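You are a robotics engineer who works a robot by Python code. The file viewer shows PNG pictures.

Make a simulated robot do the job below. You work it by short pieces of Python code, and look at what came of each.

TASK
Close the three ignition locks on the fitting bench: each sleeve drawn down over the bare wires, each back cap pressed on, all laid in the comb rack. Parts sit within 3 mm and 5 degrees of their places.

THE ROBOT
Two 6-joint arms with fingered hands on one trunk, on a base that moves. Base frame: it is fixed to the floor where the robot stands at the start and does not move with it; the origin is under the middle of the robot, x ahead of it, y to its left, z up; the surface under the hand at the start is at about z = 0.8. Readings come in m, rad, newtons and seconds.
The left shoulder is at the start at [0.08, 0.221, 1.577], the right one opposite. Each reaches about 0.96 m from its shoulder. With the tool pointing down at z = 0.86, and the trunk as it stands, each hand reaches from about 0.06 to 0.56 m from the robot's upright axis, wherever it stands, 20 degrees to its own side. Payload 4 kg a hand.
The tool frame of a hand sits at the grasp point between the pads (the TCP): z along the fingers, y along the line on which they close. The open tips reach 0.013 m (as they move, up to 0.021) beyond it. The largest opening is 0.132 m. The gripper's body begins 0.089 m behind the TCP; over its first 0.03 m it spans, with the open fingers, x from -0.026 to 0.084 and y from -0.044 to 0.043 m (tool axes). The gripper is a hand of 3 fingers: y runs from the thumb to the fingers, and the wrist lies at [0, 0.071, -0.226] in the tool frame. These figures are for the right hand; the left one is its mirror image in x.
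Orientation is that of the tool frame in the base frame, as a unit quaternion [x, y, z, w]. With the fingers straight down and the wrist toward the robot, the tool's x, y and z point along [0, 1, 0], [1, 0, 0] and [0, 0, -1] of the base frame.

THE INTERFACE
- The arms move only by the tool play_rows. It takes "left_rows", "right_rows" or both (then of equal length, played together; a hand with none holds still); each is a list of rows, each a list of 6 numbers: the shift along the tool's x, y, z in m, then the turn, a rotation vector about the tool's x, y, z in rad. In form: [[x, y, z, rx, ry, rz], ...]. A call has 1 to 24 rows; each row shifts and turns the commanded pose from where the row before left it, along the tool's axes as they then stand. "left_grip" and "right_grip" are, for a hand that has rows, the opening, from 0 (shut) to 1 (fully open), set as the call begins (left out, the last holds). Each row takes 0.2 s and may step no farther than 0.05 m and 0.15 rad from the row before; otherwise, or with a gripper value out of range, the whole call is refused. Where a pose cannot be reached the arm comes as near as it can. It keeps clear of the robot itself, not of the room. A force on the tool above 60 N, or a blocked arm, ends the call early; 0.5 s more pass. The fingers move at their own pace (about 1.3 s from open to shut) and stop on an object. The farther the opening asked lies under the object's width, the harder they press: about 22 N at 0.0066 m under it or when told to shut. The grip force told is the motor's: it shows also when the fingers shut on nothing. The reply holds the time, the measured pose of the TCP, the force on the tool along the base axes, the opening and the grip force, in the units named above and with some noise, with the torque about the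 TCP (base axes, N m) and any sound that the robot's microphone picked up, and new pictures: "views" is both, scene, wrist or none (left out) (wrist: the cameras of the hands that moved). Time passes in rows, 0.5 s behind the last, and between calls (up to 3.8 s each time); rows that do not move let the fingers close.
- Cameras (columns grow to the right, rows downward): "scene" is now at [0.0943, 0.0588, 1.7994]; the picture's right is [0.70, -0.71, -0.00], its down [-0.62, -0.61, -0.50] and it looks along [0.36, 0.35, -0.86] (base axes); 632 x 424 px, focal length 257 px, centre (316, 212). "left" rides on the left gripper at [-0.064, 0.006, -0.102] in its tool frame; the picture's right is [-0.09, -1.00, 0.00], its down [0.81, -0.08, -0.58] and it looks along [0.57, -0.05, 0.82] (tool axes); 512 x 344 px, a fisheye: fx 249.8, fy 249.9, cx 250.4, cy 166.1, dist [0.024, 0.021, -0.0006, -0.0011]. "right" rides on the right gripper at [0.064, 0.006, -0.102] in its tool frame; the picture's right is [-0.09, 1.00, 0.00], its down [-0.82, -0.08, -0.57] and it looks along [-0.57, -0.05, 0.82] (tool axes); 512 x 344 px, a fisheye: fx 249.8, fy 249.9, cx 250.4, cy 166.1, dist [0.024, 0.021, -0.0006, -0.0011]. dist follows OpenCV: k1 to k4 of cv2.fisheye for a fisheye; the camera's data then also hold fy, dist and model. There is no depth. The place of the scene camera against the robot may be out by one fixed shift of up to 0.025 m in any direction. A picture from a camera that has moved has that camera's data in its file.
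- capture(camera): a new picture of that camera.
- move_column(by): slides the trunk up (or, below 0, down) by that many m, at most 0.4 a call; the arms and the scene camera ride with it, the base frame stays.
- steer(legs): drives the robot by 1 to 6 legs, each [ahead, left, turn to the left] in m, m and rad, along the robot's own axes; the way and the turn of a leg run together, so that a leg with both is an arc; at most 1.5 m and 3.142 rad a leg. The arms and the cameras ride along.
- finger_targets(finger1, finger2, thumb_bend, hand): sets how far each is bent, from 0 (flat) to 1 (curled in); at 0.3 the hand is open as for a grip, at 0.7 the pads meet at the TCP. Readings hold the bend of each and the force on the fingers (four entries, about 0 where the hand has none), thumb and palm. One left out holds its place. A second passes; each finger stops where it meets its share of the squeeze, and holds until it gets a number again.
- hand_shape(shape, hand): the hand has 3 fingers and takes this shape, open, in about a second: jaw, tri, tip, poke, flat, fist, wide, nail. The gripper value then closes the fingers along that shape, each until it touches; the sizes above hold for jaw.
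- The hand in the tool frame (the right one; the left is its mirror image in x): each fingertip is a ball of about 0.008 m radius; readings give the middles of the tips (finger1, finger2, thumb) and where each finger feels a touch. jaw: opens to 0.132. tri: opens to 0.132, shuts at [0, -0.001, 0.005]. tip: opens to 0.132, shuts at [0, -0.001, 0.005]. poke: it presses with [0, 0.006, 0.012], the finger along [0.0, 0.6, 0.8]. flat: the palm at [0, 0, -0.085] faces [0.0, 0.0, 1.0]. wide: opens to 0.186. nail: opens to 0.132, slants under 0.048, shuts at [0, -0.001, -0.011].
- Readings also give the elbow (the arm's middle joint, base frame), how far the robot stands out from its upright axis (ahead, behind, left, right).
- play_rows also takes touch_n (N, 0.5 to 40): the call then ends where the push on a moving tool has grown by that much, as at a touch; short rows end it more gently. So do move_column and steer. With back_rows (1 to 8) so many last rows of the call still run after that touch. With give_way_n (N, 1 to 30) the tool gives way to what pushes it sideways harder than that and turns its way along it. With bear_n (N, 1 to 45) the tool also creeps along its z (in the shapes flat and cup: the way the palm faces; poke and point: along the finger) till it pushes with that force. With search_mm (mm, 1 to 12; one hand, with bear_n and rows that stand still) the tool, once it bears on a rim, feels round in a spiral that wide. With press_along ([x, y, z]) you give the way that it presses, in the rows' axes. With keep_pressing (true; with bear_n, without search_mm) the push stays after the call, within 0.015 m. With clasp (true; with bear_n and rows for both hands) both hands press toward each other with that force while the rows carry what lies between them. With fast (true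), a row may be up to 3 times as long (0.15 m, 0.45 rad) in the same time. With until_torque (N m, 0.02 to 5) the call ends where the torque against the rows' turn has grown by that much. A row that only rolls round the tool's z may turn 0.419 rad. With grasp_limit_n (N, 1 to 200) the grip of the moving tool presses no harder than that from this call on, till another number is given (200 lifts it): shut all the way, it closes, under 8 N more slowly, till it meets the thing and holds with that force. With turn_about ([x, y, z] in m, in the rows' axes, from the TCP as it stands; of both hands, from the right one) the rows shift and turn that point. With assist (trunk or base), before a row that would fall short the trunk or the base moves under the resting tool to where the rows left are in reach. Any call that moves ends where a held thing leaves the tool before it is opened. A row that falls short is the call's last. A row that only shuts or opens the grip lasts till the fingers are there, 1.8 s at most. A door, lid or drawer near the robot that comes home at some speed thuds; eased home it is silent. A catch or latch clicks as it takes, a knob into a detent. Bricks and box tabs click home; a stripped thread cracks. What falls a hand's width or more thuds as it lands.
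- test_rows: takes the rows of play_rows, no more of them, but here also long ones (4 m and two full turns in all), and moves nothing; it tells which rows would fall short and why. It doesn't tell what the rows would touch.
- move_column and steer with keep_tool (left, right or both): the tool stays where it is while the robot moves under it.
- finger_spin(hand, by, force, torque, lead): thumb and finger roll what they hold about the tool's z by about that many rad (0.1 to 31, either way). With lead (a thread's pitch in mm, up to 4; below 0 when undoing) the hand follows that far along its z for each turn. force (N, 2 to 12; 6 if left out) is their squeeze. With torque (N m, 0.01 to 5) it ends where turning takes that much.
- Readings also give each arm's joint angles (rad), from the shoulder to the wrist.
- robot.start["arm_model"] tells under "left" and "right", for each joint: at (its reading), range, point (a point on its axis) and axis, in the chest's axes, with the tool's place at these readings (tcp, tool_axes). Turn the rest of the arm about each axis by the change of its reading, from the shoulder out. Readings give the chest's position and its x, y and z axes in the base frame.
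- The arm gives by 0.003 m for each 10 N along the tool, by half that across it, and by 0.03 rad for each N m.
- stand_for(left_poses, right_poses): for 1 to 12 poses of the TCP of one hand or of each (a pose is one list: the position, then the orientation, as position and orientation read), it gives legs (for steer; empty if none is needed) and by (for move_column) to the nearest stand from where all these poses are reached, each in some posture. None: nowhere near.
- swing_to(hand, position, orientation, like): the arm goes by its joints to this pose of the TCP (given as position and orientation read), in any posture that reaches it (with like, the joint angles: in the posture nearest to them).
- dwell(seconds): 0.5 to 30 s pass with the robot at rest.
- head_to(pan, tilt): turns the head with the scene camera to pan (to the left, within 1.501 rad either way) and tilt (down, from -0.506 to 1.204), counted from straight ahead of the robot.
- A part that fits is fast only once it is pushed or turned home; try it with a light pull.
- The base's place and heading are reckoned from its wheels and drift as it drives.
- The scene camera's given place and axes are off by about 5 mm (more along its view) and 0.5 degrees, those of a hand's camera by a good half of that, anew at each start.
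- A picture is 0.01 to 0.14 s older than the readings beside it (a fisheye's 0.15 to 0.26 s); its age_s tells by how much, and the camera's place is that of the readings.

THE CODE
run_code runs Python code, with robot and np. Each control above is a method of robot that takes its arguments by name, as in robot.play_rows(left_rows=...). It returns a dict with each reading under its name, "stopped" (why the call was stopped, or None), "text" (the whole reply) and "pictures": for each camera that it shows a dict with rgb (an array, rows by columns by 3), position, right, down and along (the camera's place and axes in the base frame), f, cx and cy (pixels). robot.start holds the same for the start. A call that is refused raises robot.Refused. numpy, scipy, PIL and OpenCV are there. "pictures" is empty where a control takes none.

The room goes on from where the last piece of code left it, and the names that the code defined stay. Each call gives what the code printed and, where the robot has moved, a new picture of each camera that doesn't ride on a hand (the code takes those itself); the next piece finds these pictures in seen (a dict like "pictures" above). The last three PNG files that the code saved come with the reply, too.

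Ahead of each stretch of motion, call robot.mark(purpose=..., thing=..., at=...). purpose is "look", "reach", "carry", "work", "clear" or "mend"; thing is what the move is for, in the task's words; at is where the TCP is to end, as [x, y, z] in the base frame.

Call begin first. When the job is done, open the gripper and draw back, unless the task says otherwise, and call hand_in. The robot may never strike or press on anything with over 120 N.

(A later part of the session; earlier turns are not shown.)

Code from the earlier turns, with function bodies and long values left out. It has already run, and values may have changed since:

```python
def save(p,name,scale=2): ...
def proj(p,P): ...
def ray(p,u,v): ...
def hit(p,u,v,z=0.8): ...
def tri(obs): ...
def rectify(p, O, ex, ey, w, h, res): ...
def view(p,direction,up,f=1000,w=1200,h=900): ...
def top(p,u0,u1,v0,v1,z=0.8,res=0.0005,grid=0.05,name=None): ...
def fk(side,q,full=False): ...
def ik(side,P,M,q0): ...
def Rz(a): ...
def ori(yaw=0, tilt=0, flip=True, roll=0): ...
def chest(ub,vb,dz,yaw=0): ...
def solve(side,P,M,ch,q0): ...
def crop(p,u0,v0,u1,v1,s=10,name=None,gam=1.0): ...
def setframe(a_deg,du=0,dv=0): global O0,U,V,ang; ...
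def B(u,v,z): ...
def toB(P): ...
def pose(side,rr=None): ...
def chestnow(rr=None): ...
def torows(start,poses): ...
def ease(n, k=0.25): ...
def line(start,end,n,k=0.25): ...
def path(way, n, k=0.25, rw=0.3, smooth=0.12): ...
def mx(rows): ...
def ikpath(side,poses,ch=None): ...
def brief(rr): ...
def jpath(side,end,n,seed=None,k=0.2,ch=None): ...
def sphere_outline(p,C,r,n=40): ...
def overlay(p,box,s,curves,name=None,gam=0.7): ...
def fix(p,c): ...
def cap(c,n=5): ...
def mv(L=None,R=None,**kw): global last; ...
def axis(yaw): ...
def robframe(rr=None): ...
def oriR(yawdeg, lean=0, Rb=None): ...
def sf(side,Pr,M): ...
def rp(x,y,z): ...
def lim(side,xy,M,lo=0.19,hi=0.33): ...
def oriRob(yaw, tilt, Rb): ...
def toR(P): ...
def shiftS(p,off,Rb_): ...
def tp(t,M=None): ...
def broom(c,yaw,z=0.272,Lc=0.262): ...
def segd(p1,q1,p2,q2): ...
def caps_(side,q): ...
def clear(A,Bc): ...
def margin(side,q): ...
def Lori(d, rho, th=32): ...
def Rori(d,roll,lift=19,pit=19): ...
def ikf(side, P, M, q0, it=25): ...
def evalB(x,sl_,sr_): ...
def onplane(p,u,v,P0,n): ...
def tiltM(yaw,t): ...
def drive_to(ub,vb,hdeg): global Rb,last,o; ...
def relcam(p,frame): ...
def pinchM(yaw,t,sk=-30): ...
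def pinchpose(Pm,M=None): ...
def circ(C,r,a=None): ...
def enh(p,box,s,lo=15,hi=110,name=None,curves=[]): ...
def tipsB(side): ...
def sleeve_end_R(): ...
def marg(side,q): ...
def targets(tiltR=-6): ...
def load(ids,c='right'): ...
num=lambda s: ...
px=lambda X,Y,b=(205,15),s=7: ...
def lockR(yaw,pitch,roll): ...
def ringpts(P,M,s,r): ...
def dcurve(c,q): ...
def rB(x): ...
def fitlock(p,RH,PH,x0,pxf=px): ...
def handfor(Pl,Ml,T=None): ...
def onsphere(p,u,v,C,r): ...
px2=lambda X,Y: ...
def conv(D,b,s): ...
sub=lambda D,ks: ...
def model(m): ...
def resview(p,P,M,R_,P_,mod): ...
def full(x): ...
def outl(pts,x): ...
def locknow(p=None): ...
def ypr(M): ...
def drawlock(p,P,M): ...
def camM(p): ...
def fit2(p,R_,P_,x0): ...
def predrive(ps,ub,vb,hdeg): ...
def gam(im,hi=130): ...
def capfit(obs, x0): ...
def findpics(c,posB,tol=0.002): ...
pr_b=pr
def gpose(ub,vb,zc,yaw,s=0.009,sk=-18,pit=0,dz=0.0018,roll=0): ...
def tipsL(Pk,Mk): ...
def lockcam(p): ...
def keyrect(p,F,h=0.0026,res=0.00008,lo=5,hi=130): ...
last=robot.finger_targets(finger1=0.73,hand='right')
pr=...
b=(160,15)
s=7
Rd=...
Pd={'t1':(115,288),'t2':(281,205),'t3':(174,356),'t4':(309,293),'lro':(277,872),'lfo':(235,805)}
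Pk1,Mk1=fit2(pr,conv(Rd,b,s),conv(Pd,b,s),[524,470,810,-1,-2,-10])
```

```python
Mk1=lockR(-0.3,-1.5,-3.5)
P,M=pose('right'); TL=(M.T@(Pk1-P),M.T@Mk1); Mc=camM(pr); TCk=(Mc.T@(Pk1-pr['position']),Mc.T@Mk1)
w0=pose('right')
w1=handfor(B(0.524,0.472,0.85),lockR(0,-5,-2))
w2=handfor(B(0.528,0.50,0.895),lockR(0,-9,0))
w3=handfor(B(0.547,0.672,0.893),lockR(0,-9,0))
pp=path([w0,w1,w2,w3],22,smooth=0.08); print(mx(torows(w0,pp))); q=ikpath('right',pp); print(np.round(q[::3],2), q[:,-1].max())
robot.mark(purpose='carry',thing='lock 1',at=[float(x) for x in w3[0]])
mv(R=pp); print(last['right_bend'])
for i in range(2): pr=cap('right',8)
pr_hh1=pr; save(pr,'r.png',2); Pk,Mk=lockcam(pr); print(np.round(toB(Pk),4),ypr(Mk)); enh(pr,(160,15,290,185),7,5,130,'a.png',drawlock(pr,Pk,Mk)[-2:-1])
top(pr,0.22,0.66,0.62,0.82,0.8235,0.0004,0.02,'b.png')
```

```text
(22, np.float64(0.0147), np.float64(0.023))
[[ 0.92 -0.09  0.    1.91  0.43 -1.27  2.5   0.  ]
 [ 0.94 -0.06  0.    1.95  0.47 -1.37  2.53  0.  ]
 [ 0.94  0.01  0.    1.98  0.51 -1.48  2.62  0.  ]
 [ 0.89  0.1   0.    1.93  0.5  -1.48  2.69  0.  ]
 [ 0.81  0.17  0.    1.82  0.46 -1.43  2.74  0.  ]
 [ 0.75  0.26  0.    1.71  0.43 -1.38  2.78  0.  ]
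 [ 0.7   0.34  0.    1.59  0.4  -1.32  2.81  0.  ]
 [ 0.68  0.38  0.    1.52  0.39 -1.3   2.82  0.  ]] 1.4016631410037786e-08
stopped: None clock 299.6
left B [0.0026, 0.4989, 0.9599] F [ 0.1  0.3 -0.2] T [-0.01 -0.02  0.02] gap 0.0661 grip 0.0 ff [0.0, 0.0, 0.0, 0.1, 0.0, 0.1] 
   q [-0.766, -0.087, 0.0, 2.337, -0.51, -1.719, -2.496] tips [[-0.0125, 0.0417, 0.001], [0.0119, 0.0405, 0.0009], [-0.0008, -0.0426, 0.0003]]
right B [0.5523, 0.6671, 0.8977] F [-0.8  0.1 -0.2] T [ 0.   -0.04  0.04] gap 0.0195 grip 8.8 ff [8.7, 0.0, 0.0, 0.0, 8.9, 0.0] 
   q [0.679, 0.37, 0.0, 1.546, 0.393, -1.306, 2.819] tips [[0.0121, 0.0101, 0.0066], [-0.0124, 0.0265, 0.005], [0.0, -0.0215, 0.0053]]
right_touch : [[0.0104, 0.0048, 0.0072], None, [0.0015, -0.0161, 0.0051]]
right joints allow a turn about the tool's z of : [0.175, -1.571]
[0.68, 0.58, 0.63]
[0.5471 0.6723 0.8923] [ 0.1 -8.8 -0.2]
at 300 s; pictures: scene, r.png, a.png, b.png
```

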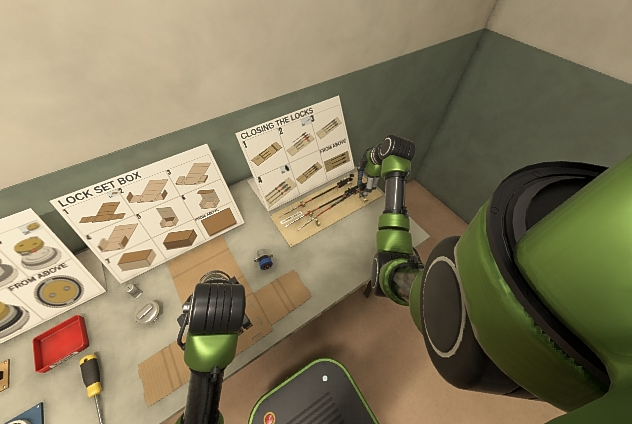

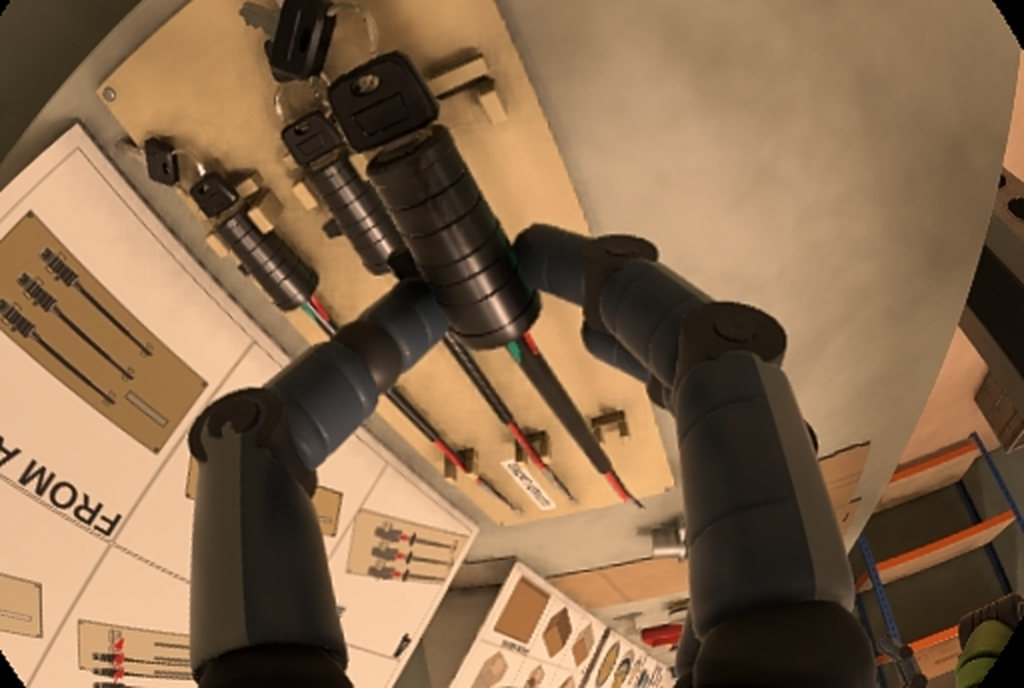

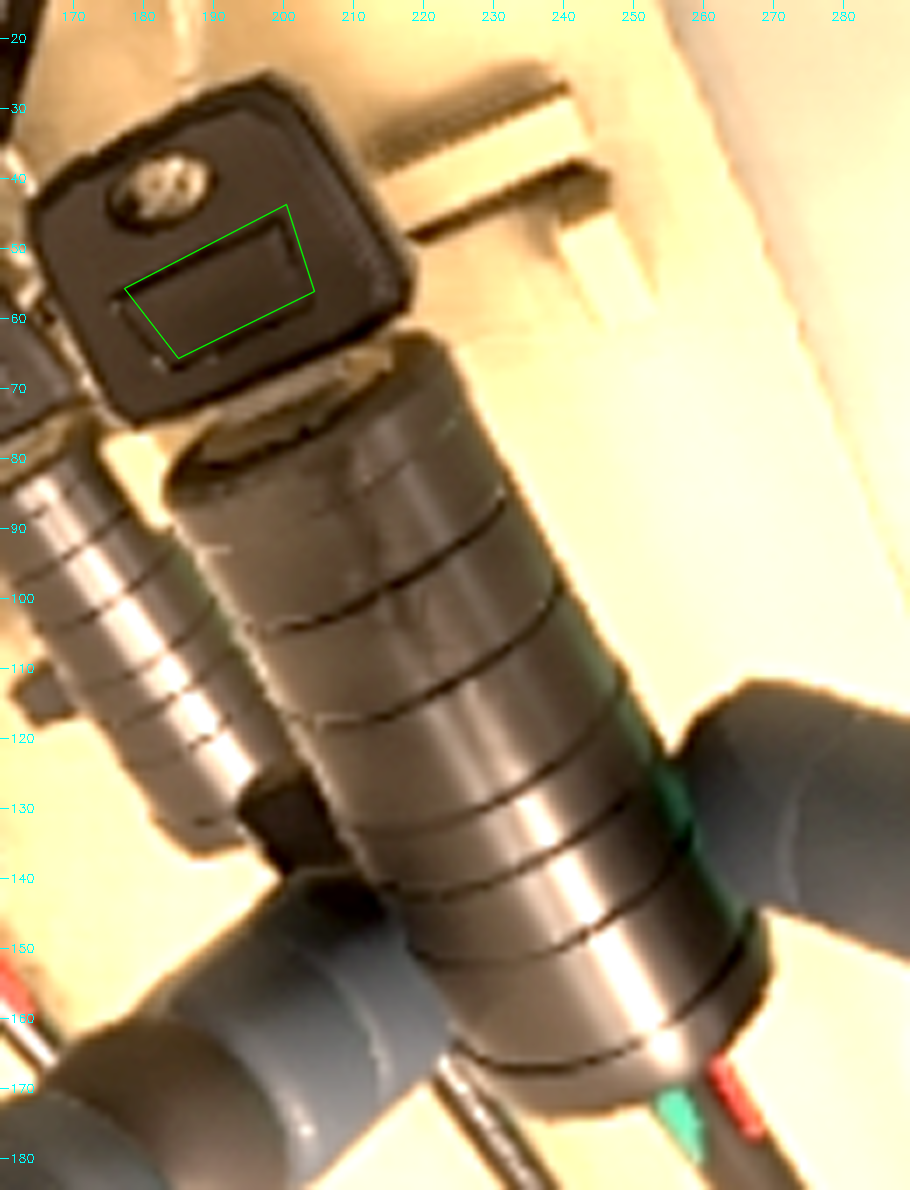

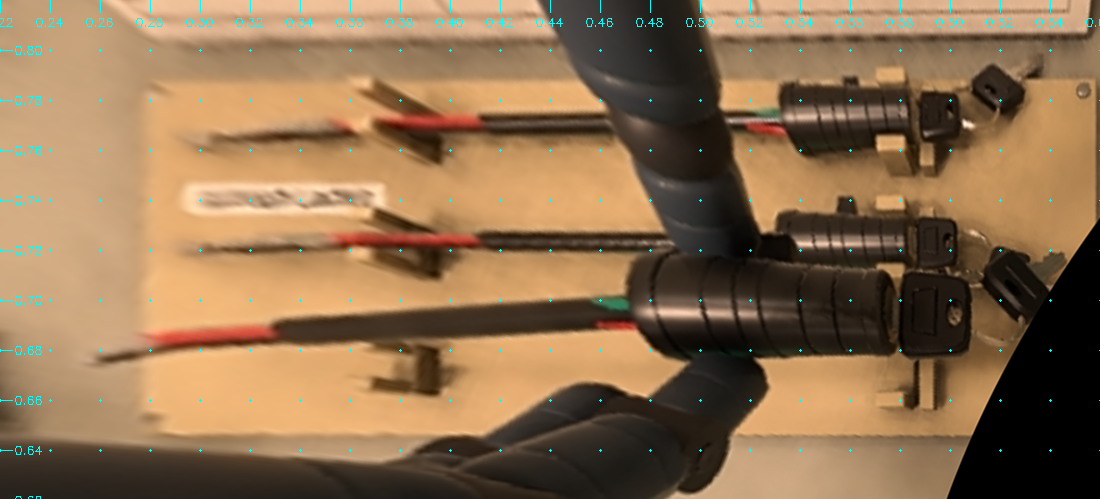

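```python
b=(160,15);s=7
Rd={'rear':[(490,1098),(545,1117),(610,1115),(700,1070),(750,1020),(772,970)],'rim':[(465,1050),(520,1070),(590,1057),(660,1020),(715,972),(750,925)],'g4':[(425,958),(500,963),(570,940),(640,893),(685,840)],'g3':[(395,892),(450,897),(510,876),(570,843),(625,798)],'g2':[(365,833),(430,833),(500,805),(570,755),(615,700)],'g1':[(310,722),(360,724),(430,697),(490,660),(550,600)],'g0':[(260,632),(310,628),(380,596),(450,552),(495,510)],'front':[(175,495),(240,482),(310,452),(390,395)]}
Pd={'t1':(112,298),'t2':(281,218),'t3':(174,369),'t4':(309,304),'lro':(280,878),'lfo':(237,810)}
Pk1,Mk1=fit2(pr,conv(Rd,b,s),conv(Pd,b,s),[547,672,892,0,-8,-8])
Pk1t,Mk1t=fit2(pr,conv(Rd,b,s),conv({k:v for k,v in Pd.items() if k[0]=='t'},b,s),[547,672,892,0,-8,-3])
print('near post', [np.round(toB(hit(pr,*px(*x,b,s),0.820))[:2],4).tolist() for x in [(557,228),(606,208),(650,312),(603,330)]])
print('cam',np.round(toB(pr['position']),4))
ps=cap('scene',8); enh(ps,(275,160,385,250),9,20,220,'c.png')
enh(pr,(250,185,340,270),11,20,220,'b.png')
enh(pr,(50,0,220,170),6,5,150,'a.png')
```

```text
fit [546.9 672.1 891.2  -0.4  -4.5  -7.4] 0.52
fit [547.  672.1 891.3  -0.4  -4.3  -2.8] 0.48
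near post [[0.5809, 0.6635], [0.5808, 0.6584], [0.5692, 0.6589], [0.5693, 0.6639]]
cam [0.6266 0.6372 0.9864]
at 300 s; pictures: c.png, b.png, a.png
```

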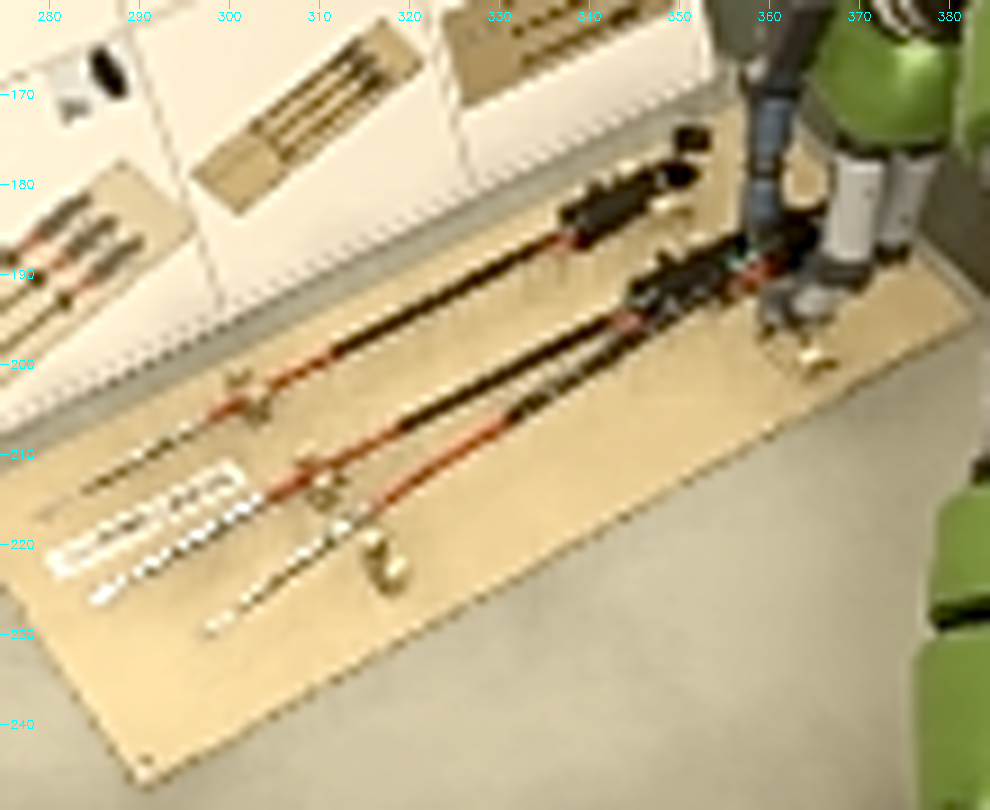

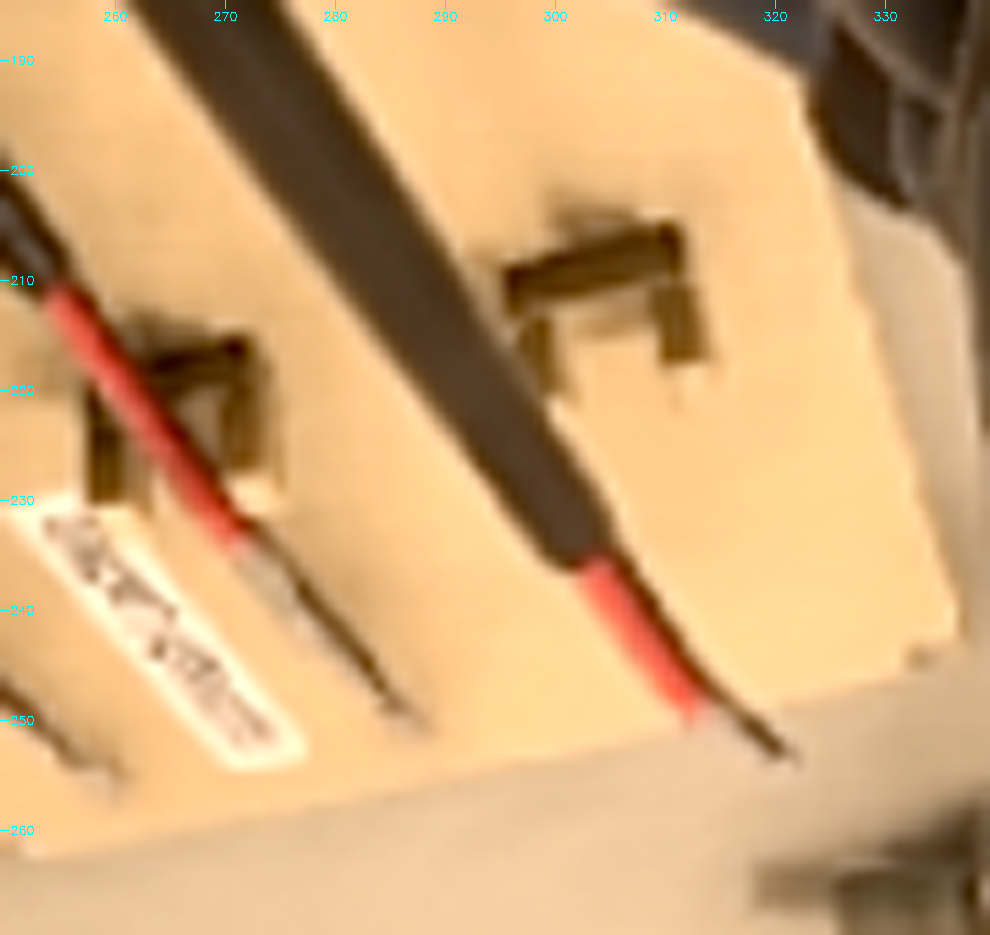

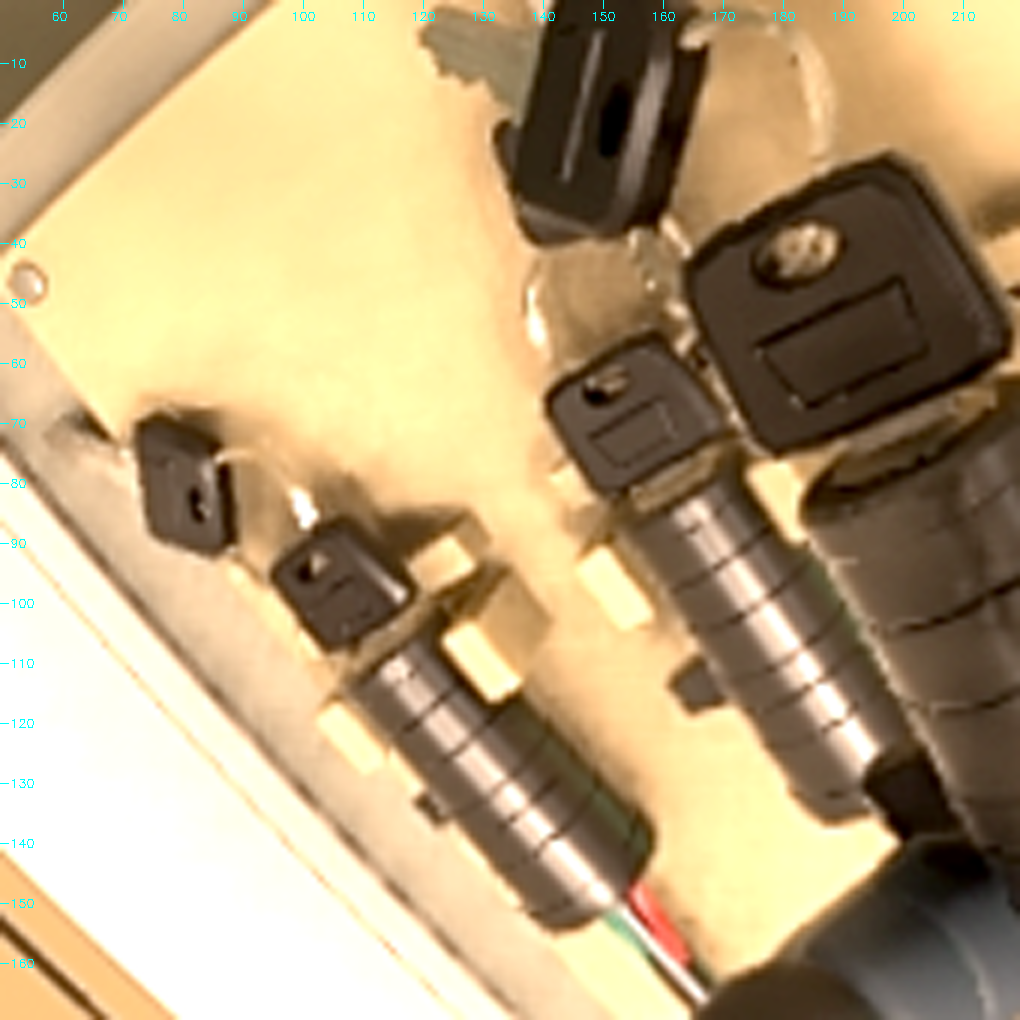

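```python
Mk1=lockR(-0.4,-4.4,0.0)
P,M=pose('right'); TL=(M.T@(Pk1-P),M.T@Mk1); Mc=camM(pr); TCk=(Mc.T@(Pk1-pr['position']),Mc.T@Mk1)
H1=Pk1+Mk1@np.array([0.0645,0,0]); print('H1',np.round(toB(H1),4))
r1,r2=ray(pr,146,40),ray(pr,159,-2); print('ang',np.arccos(r1@r2/np.linalg.norm(r1)/np.linalg.norm(r2)))
for d in (0.115,0.12,0.125,0.13):
    rr_=ray(pr,152,20); H2=pr['position']+d*rr_/np.linalg.norm(rr_); print(d,np.round(toB(H2),4),round(np.linalg.norm(H2-H1),4), end=' ')
    rt=ray(pr,120,6); rt=rt/np.linalg.norm(rt); ts=np.linspace(d,d+0.06,200); X=pr['position']+ts[:,None]*rt; i=np.argmin(np.abs(np.linalg.norm(X-H2,axis=1)-0.042)); print('tip',np.round(toB(X[i]),4))
for nm,a,c in [('sleeve end',(302.5,235.5),(331,206.3)),('red end',(312.5,248.5),(315.5,216)),('tip',(322,254),(297.5,230))]:
    X,e=tri([(pr,*a),(ps,*c)]); print(nm,np.round(toB(X),4),e)
print('fork',[np.round(toB(hit(pr,*q,0.8235)),4).tolist() for q in [(298.8,220.5),(311.6,217.4)]],[np.round(toB(hit(pr,*q,0.804)),4).tolist() for q in [(295,209),(311,204.7)]])
print('lock3 lead', [np.round(toB(hit(pr,*q,0.816)),4).tolist() for q in [(255,210.5),(271.5,233)]])
print('lock3 posts',[np.round(toB(hit(pr,*q,0.82)),4).tolist() for q in [(145.5,95.5),(151,92.5),(158,101.5),(153,104.5)]])
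top(pr_b,0.56,0.68,0.66,0.76,0.808,0.00015,0.01,'a.png')
```

```text
H1 [0.6112 0.6716 0.8863]
ang 0.16209801842259278
0.115 [0.6254 0.6814 0.8802] 0.0183 tip [0.6416 0.7055 0.85  ]
0.12 [0.6253 0.6833 0.8756] 0.0212 tip [0.6421 0.7076 0.8458]
0.125 [0.6253 0.6852 0.871 ] 0.0249 tip [0.6425 0.7096 0.8416]
0.13 [0.6252 0.6872 0.8664] 0.0289 tip [0.643  0.7117 0.8374]
sleeve end [0.4116 0.6726 0.8671] [array([ 1.4, -1.2]), array([-0.3, -0.4])]
red end [0.347  0.6749 0.8533] [array([ 0.4, -0.3]), array([-0.1, -0.1])]
tip [0.2697 0.673  0.8297] [array([-0.,  0.]), array([0., 0.])]
fork [[0.3697, 0.6831, 0.8235], [0.3691, 0.6671, 0.8235]] [[0.3677, 0.686, 0.804], [0.3675, 0.6649, 0.804]]
lock3 lead [[0.4022, 0.7269, 0.816], [0.3438, 0.7271, 0.816]]
lock3 posts [[0.579, 0.7448, 0.82], [0.579, 0.7392, 0.82], [0.5697, 0.7388, 0.82], [0.5695, 0.7442, 0.82]]
at 300 s; pictures: a.png
```

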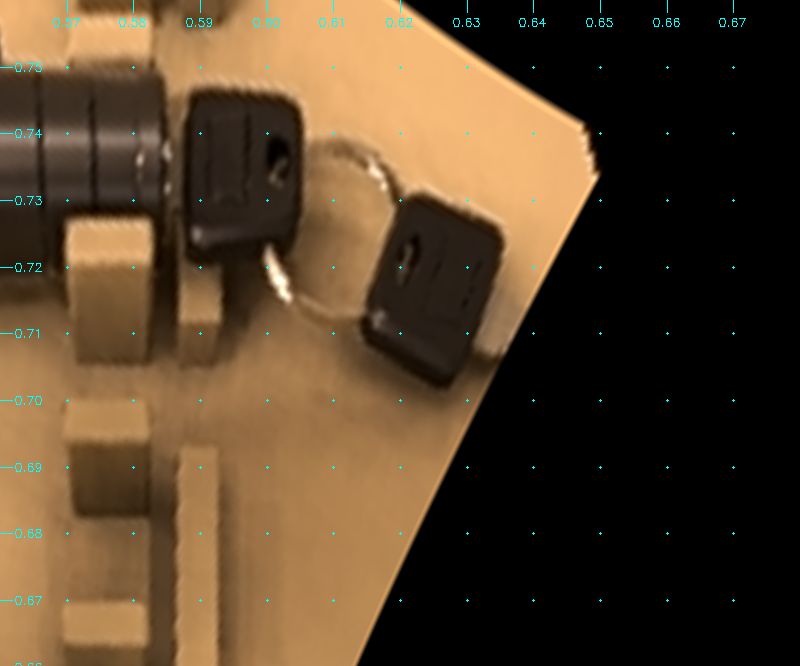

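```python
w0=pose('right')
w1=handfor(B(0.555,0.6753,0.870),lockR(0.2,-6,0))
w2=handfor(B(0.556,0.6753,0.853),lockR(0.2,-6,0))
w3=handfor(B(0.539,0.6753,0.833),lockR(0.2,-3.5,0))
pp=path([w0,w1,w2,w3],14,smooth=0.08); print(mx(torows(w0,pp))); q=ikpath('right',pp); print(np.round(q[::4],2), q[:,-1].max())
robot.mark(purpose='carry',thing='lock 1',at=[float(x) for x in w3[0]])
mv(R=pp,touch_n=4); print(last['right_bend'])
for i in range(2): pr=cap('right',8)
pr_l1=pr; save(pr,'r.png',2); Pk,Mk=lockcam(pr); print(np.round(toB(Pk),4),ypr(Mk)); enh(pr,(160,15,290,185),7,5,130,'a.png',drawlock(pr,Pk,Mk))
top(pr,0.52,0.66,0.64,0.80,0.82,0.00016,0.01,'b.png')
```

```text
(14, np.float64(0.0058), np.float64(0.01))
[[ 0.67  0.38  0.    1.52  0.39 -1.29  2.82  0.  ]
 [ 0.69  0.4   0.    1.43  0.42 -1.25  2.78  0.  ]
 [ 0.69  0.39  0.    1.39  0.43 -1.2   2.75  0.  ]
 [ 0.66  0.35  0.    1.41  0.4  -1.15  2.76  0.  ]] 3.8549634398421634e-08
stopped: None clock 303.2
left B [0.0025, 0.4989, 0.96] F [ 0.1  0.1 -0.5] T [-0.02  0.01  0.  ] gap 0.0661 grip 0.0 ff [0.1, 0.0, 0.0, 0.0, 0.0, 0.0] 
   q [-0.766, -0.087, 0.0, 2.337, -0.51, -1.719, -2.496] tips [[-0.0125, 0.0417, 0.001], [0.0119, 0.0405, 0.0009], [-0.0008, -0.0426, 0.0003]]
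right B [0.5437, 0.673, 0.8402] F [-0.1 -0.1  0.2] T [ 0.01 -0.01 -0.03] gap 0.0195 grip 8.4 ff [8.5, 0.0, 0.0, 0.1, 8.9, 0.0] 
   q [0.658, 0.33, 0.0, 1.431, 0.398, -1.147, 2.759] tips [[0.0121, 0.0101, 0.0066], [-0.0124, 0.0265, 0.005], [0.0, -0.0215, 0.0053]]
right_touch : [[0.0094, 0.0051, 0.0071], None, [0.0026, -0.0161, 0.0054]]
right joints allow a turn about the tool's z of : [0.175, -1.92]
[0.68, 0.58, 0.63]
[0.5399 0.6763 0.8333] [ 0.1 -3.4  0.3]
at 303 s; pictures: scene, r.png, a.png, b.png
```

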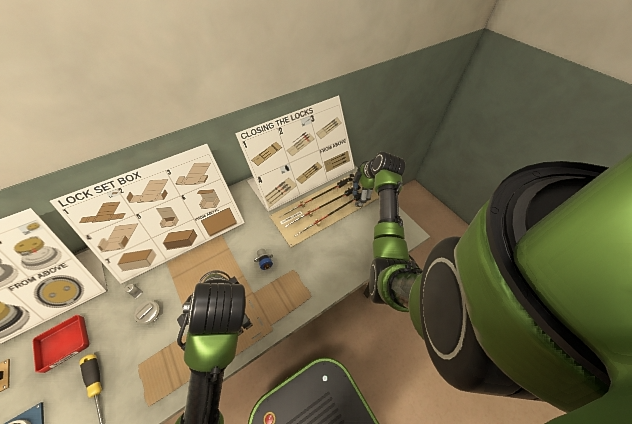

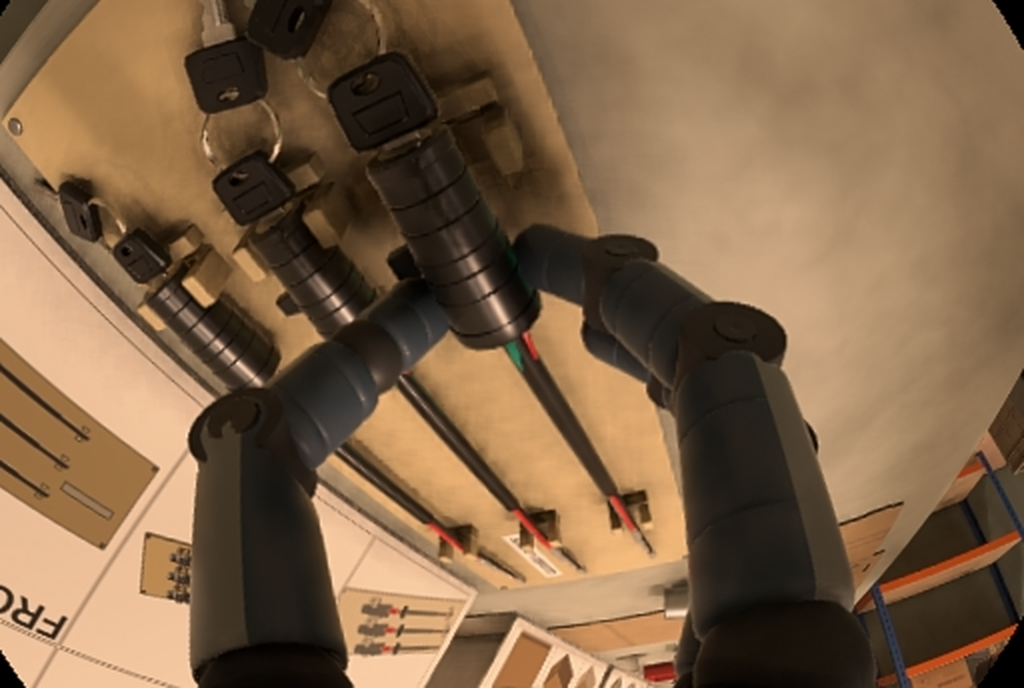

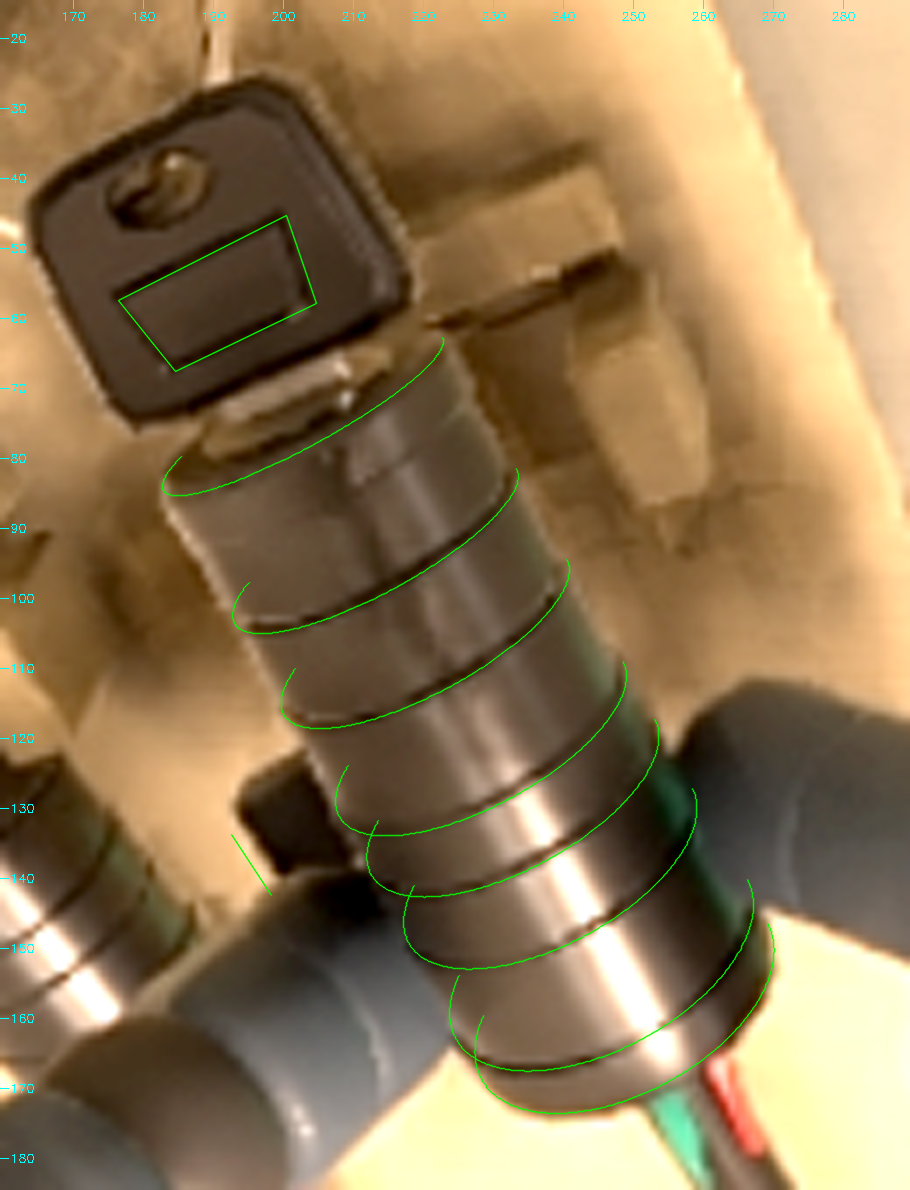

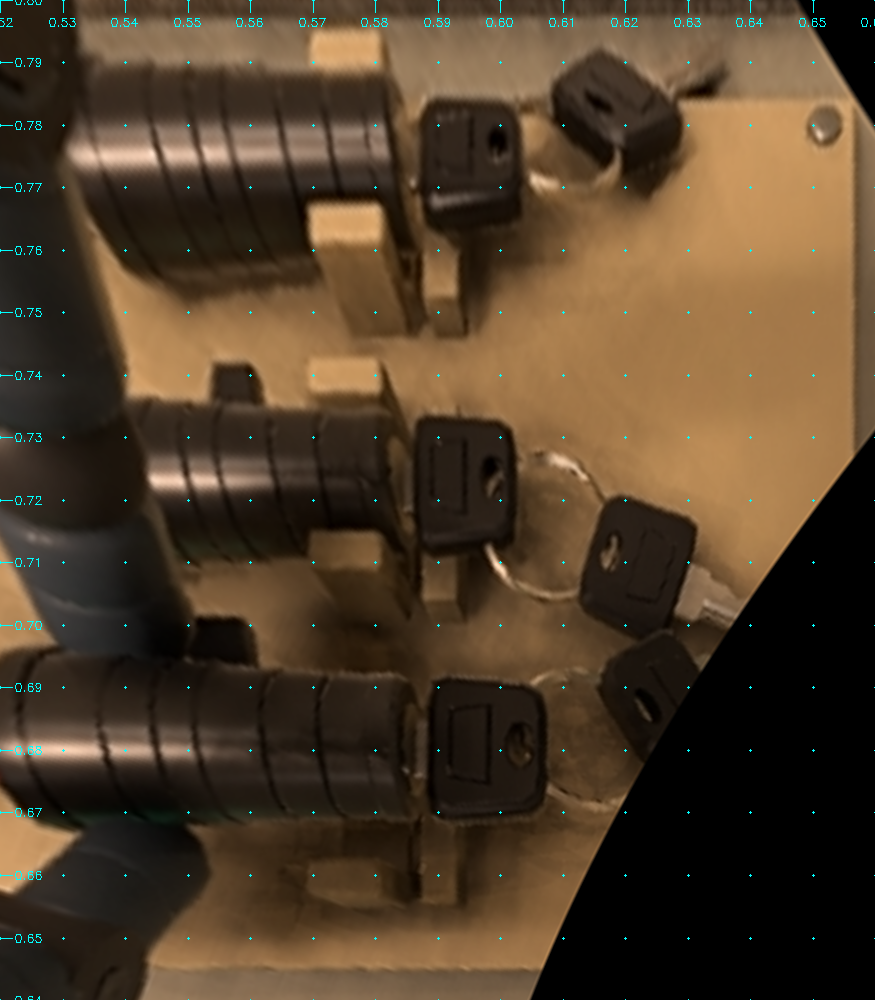

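```python
P,M=pose('right'); TL=(M.T@(Pk-P),M.T@Mk); w0=(P,M)
w1=handfor(B(0.5338,0.6738,0.828),lockR(0,-2,0))
w2=handfor(B(0.5328,0.6738,0.8153),lockR(0,-1.2,0))
print(np.round([toB(w2[0]+w2[1]@np.array(t)) for t in last['right_fingertips']],4))
pp=line(w0,w1,3)+line(w1,w2,5)+[w2]*2; print(mx(torows(w0,pp)))
robot.mark(purpose='carry',thing='lock 1',at=[float(x) for x in w2[0]])
mv(R=pp,touch_n=3); print(last['right_bend'])
for i in range(2): pr=cap('right',8)
pr_p1=pr; save(pr,'r.png',2); Pk,Mk=lockcam(pr); print(np.round(toB(Pk),4),ypr(Mk)); enh(pr,(160,15,290,185),7,5,130,'a.png',drawlock(pr,Pk,Mk))
top(pr,0.52,0.66,0.64,0.80,0.82,0.00016,0.01,'b.png')
```

```text
[[0.5441 0.6577 0.8142]
 [0.516  0.6493 0.8182]
 [0.5423 0.6914 0.8175]]
(10, np.float64(0.0032), np.float64(0.01))
stopped: stopped in row 10 (right hand): the force on the tool changed by as much as was asked; the commanded pose now lies on the row's line, as far along as the tool got clock 305.6
left B [0.0026, 0.4989, 0.9599] F [-0.2 -0.1  0.3] T [ 0.01 -0.02  0.01] gap 0.0661 grip 0.0 ff [0.0, 0.0, 0.0, 0.0, 0.0, 0.1] 
   q [-0.766, -0.086, 0.0, 2.335, -0.51, -1.719, -2.496] tips [[-0.0125, 0.0417, 0.001], [0.0119, 0.0405, 0.0009], [-0.0008, -0.0426, 0.0003]]
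right B [0.5378, 0.6683, 0.8233] F [-0.1  0.1  1. ] T [ 0.01 -0.02 -0.02] gap 0.0195 grip 9.0 ff [9.3, 0.1, 0.0, 0.1, 9.2, 0.0] 
   q [0.639, 0.3, 0.0, 1.429, 0.372, -1.096, 2.752] tips [[0.0121, 0.0101, 0.0066], [-0.0124, 0.0265, 0.005], [0.0, -0.0215, 0.0053]]
left_mean force : [-0.09, 0.42, -0.5]
right_mean force : [-0.56, -0.07, 1.86]
right_touch : [[0.0102, 0.0061, 0.0067], None, [0.0018, -0.016, 0.0051]]
right joints allow a turn about the tool's z of : [0.175, -1.92]
stopped in row 10 (right hand) : the force on the tool changed by as much as was asked; the commanded pose now lies on the row's line, as far along as the tool got
[0.68, 0.58, 0.63]
[0.5329 0.6715 0.8159] [ 0.1 -1.7 -0. ]
at 306 s; pictures: scene, r.png, a.png, b.png
```

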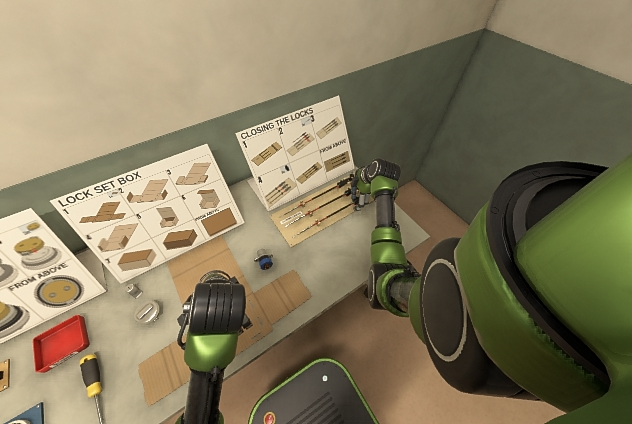

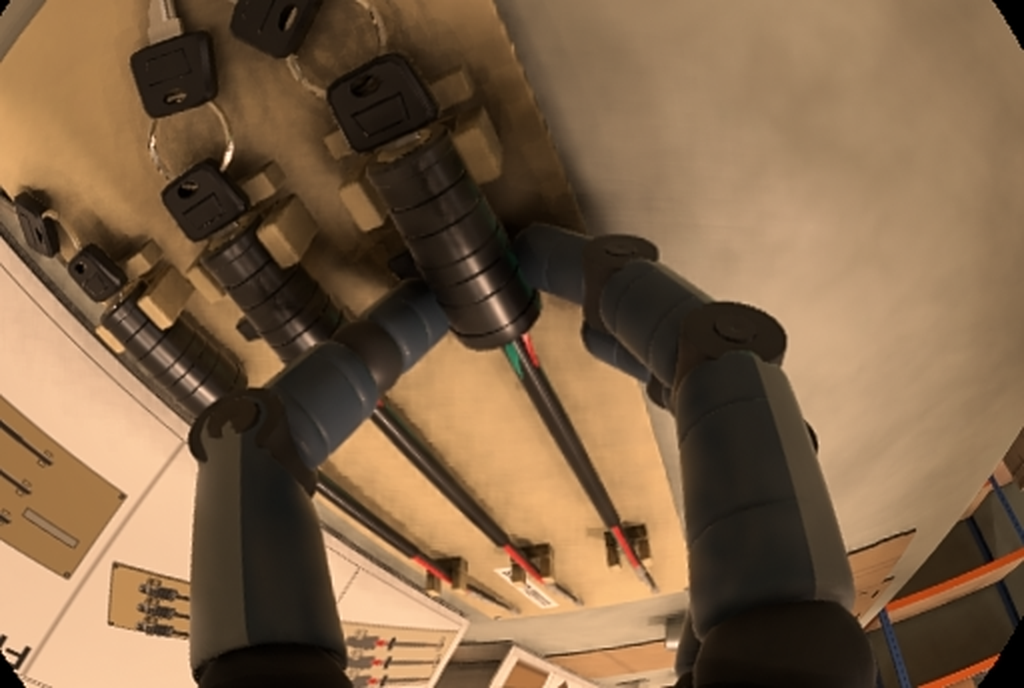

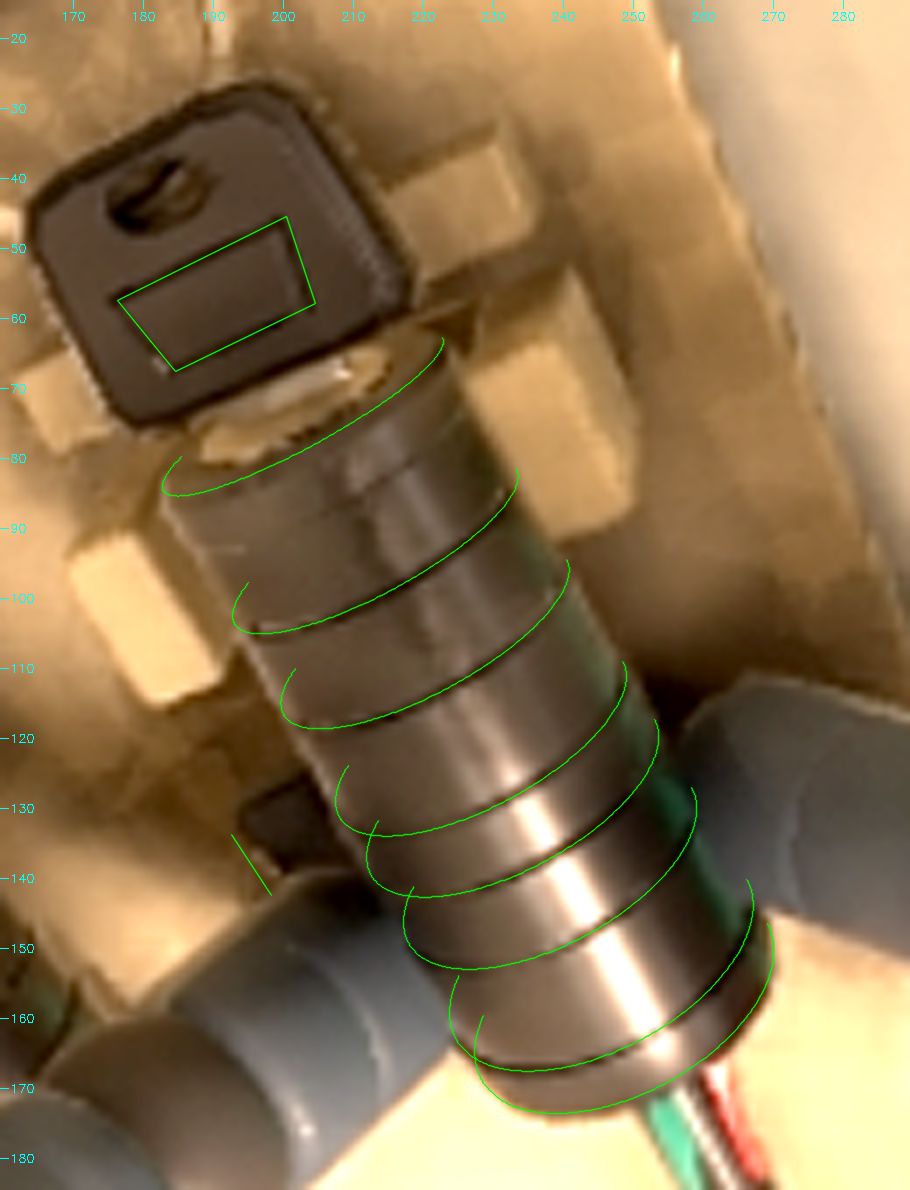

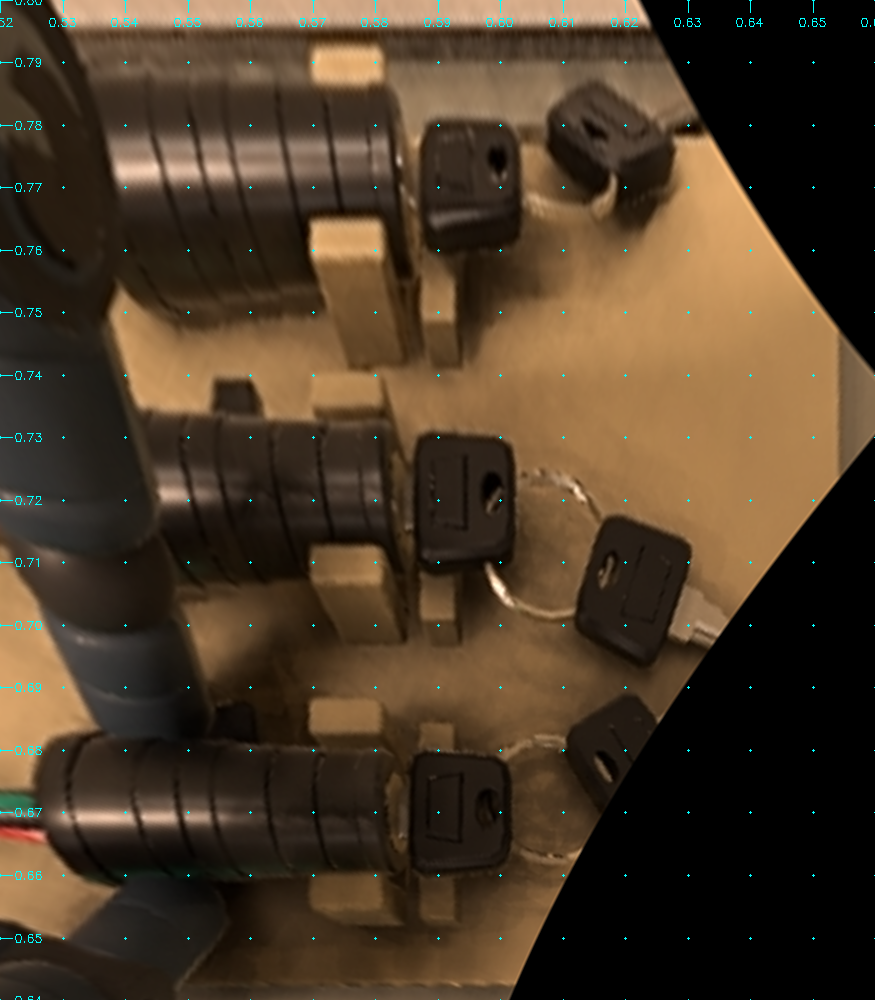

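```python
robot.mark(purpose='clear',thing='lock 1',at=[float(x) for x in pose('right')[0]])
last=robot.finger_targets(finger1=0.635,thumb_bend=0.60,hand='right'); brief(last); print(last['right_bend'])
for i in range(4): pr=cap('right',8)
pr_r1=pr; enh(pr,(160,15,290,185),7,5,130,'a.png',drawlock(pr,*lockcam(pr))[:1]); enh(pr,(25,60,175,220),7,5,110,'b.png')
```

```text
stopped: None clock 306.6
left B [0.0025, 0.4989, 0.96] F [-0.1  0.6  0. ] T [-0.    0.04 -0.01] gap 0.0661 grip 0.1 ff [0.0, 0.0, 0.1, 0.0, 0.0, 0.1] 
   q [-0.766, -0.086, 0.0, 2.335, -0.51, -1.719, -2.496] tips [[-0.0125, 0.0417, 0.001], [0.0119, 0.0405, 0.0009], [-0.0008, -0.0426, 0.0003]]
right B [0.538, 0.6683, 0.823] F [ 0.2 -0.1 -0.4] T [0.01 0.01 0.  ] gap 0.0322 grip 0.0 ff [0.1, 0.0, 0.0, 0.0, 0.1, 0.0] 
   q [0.639, 0.298, 0.0, 1.429, 0.372, -1.096, 2.752] tips [[0.0115, 0.0191, 0.0051], [-0.0124, 0.0265, 0.005], [-0.0001, -0.0265, 0.0047]]
left_mean force : [0.41, 0.09, -0.1]
right_mean force : [-0.06, 0.0, 0.09]
[0.63, 0.58, 0.6]
at 307 s; pictures: scene, a.png, b.png
```

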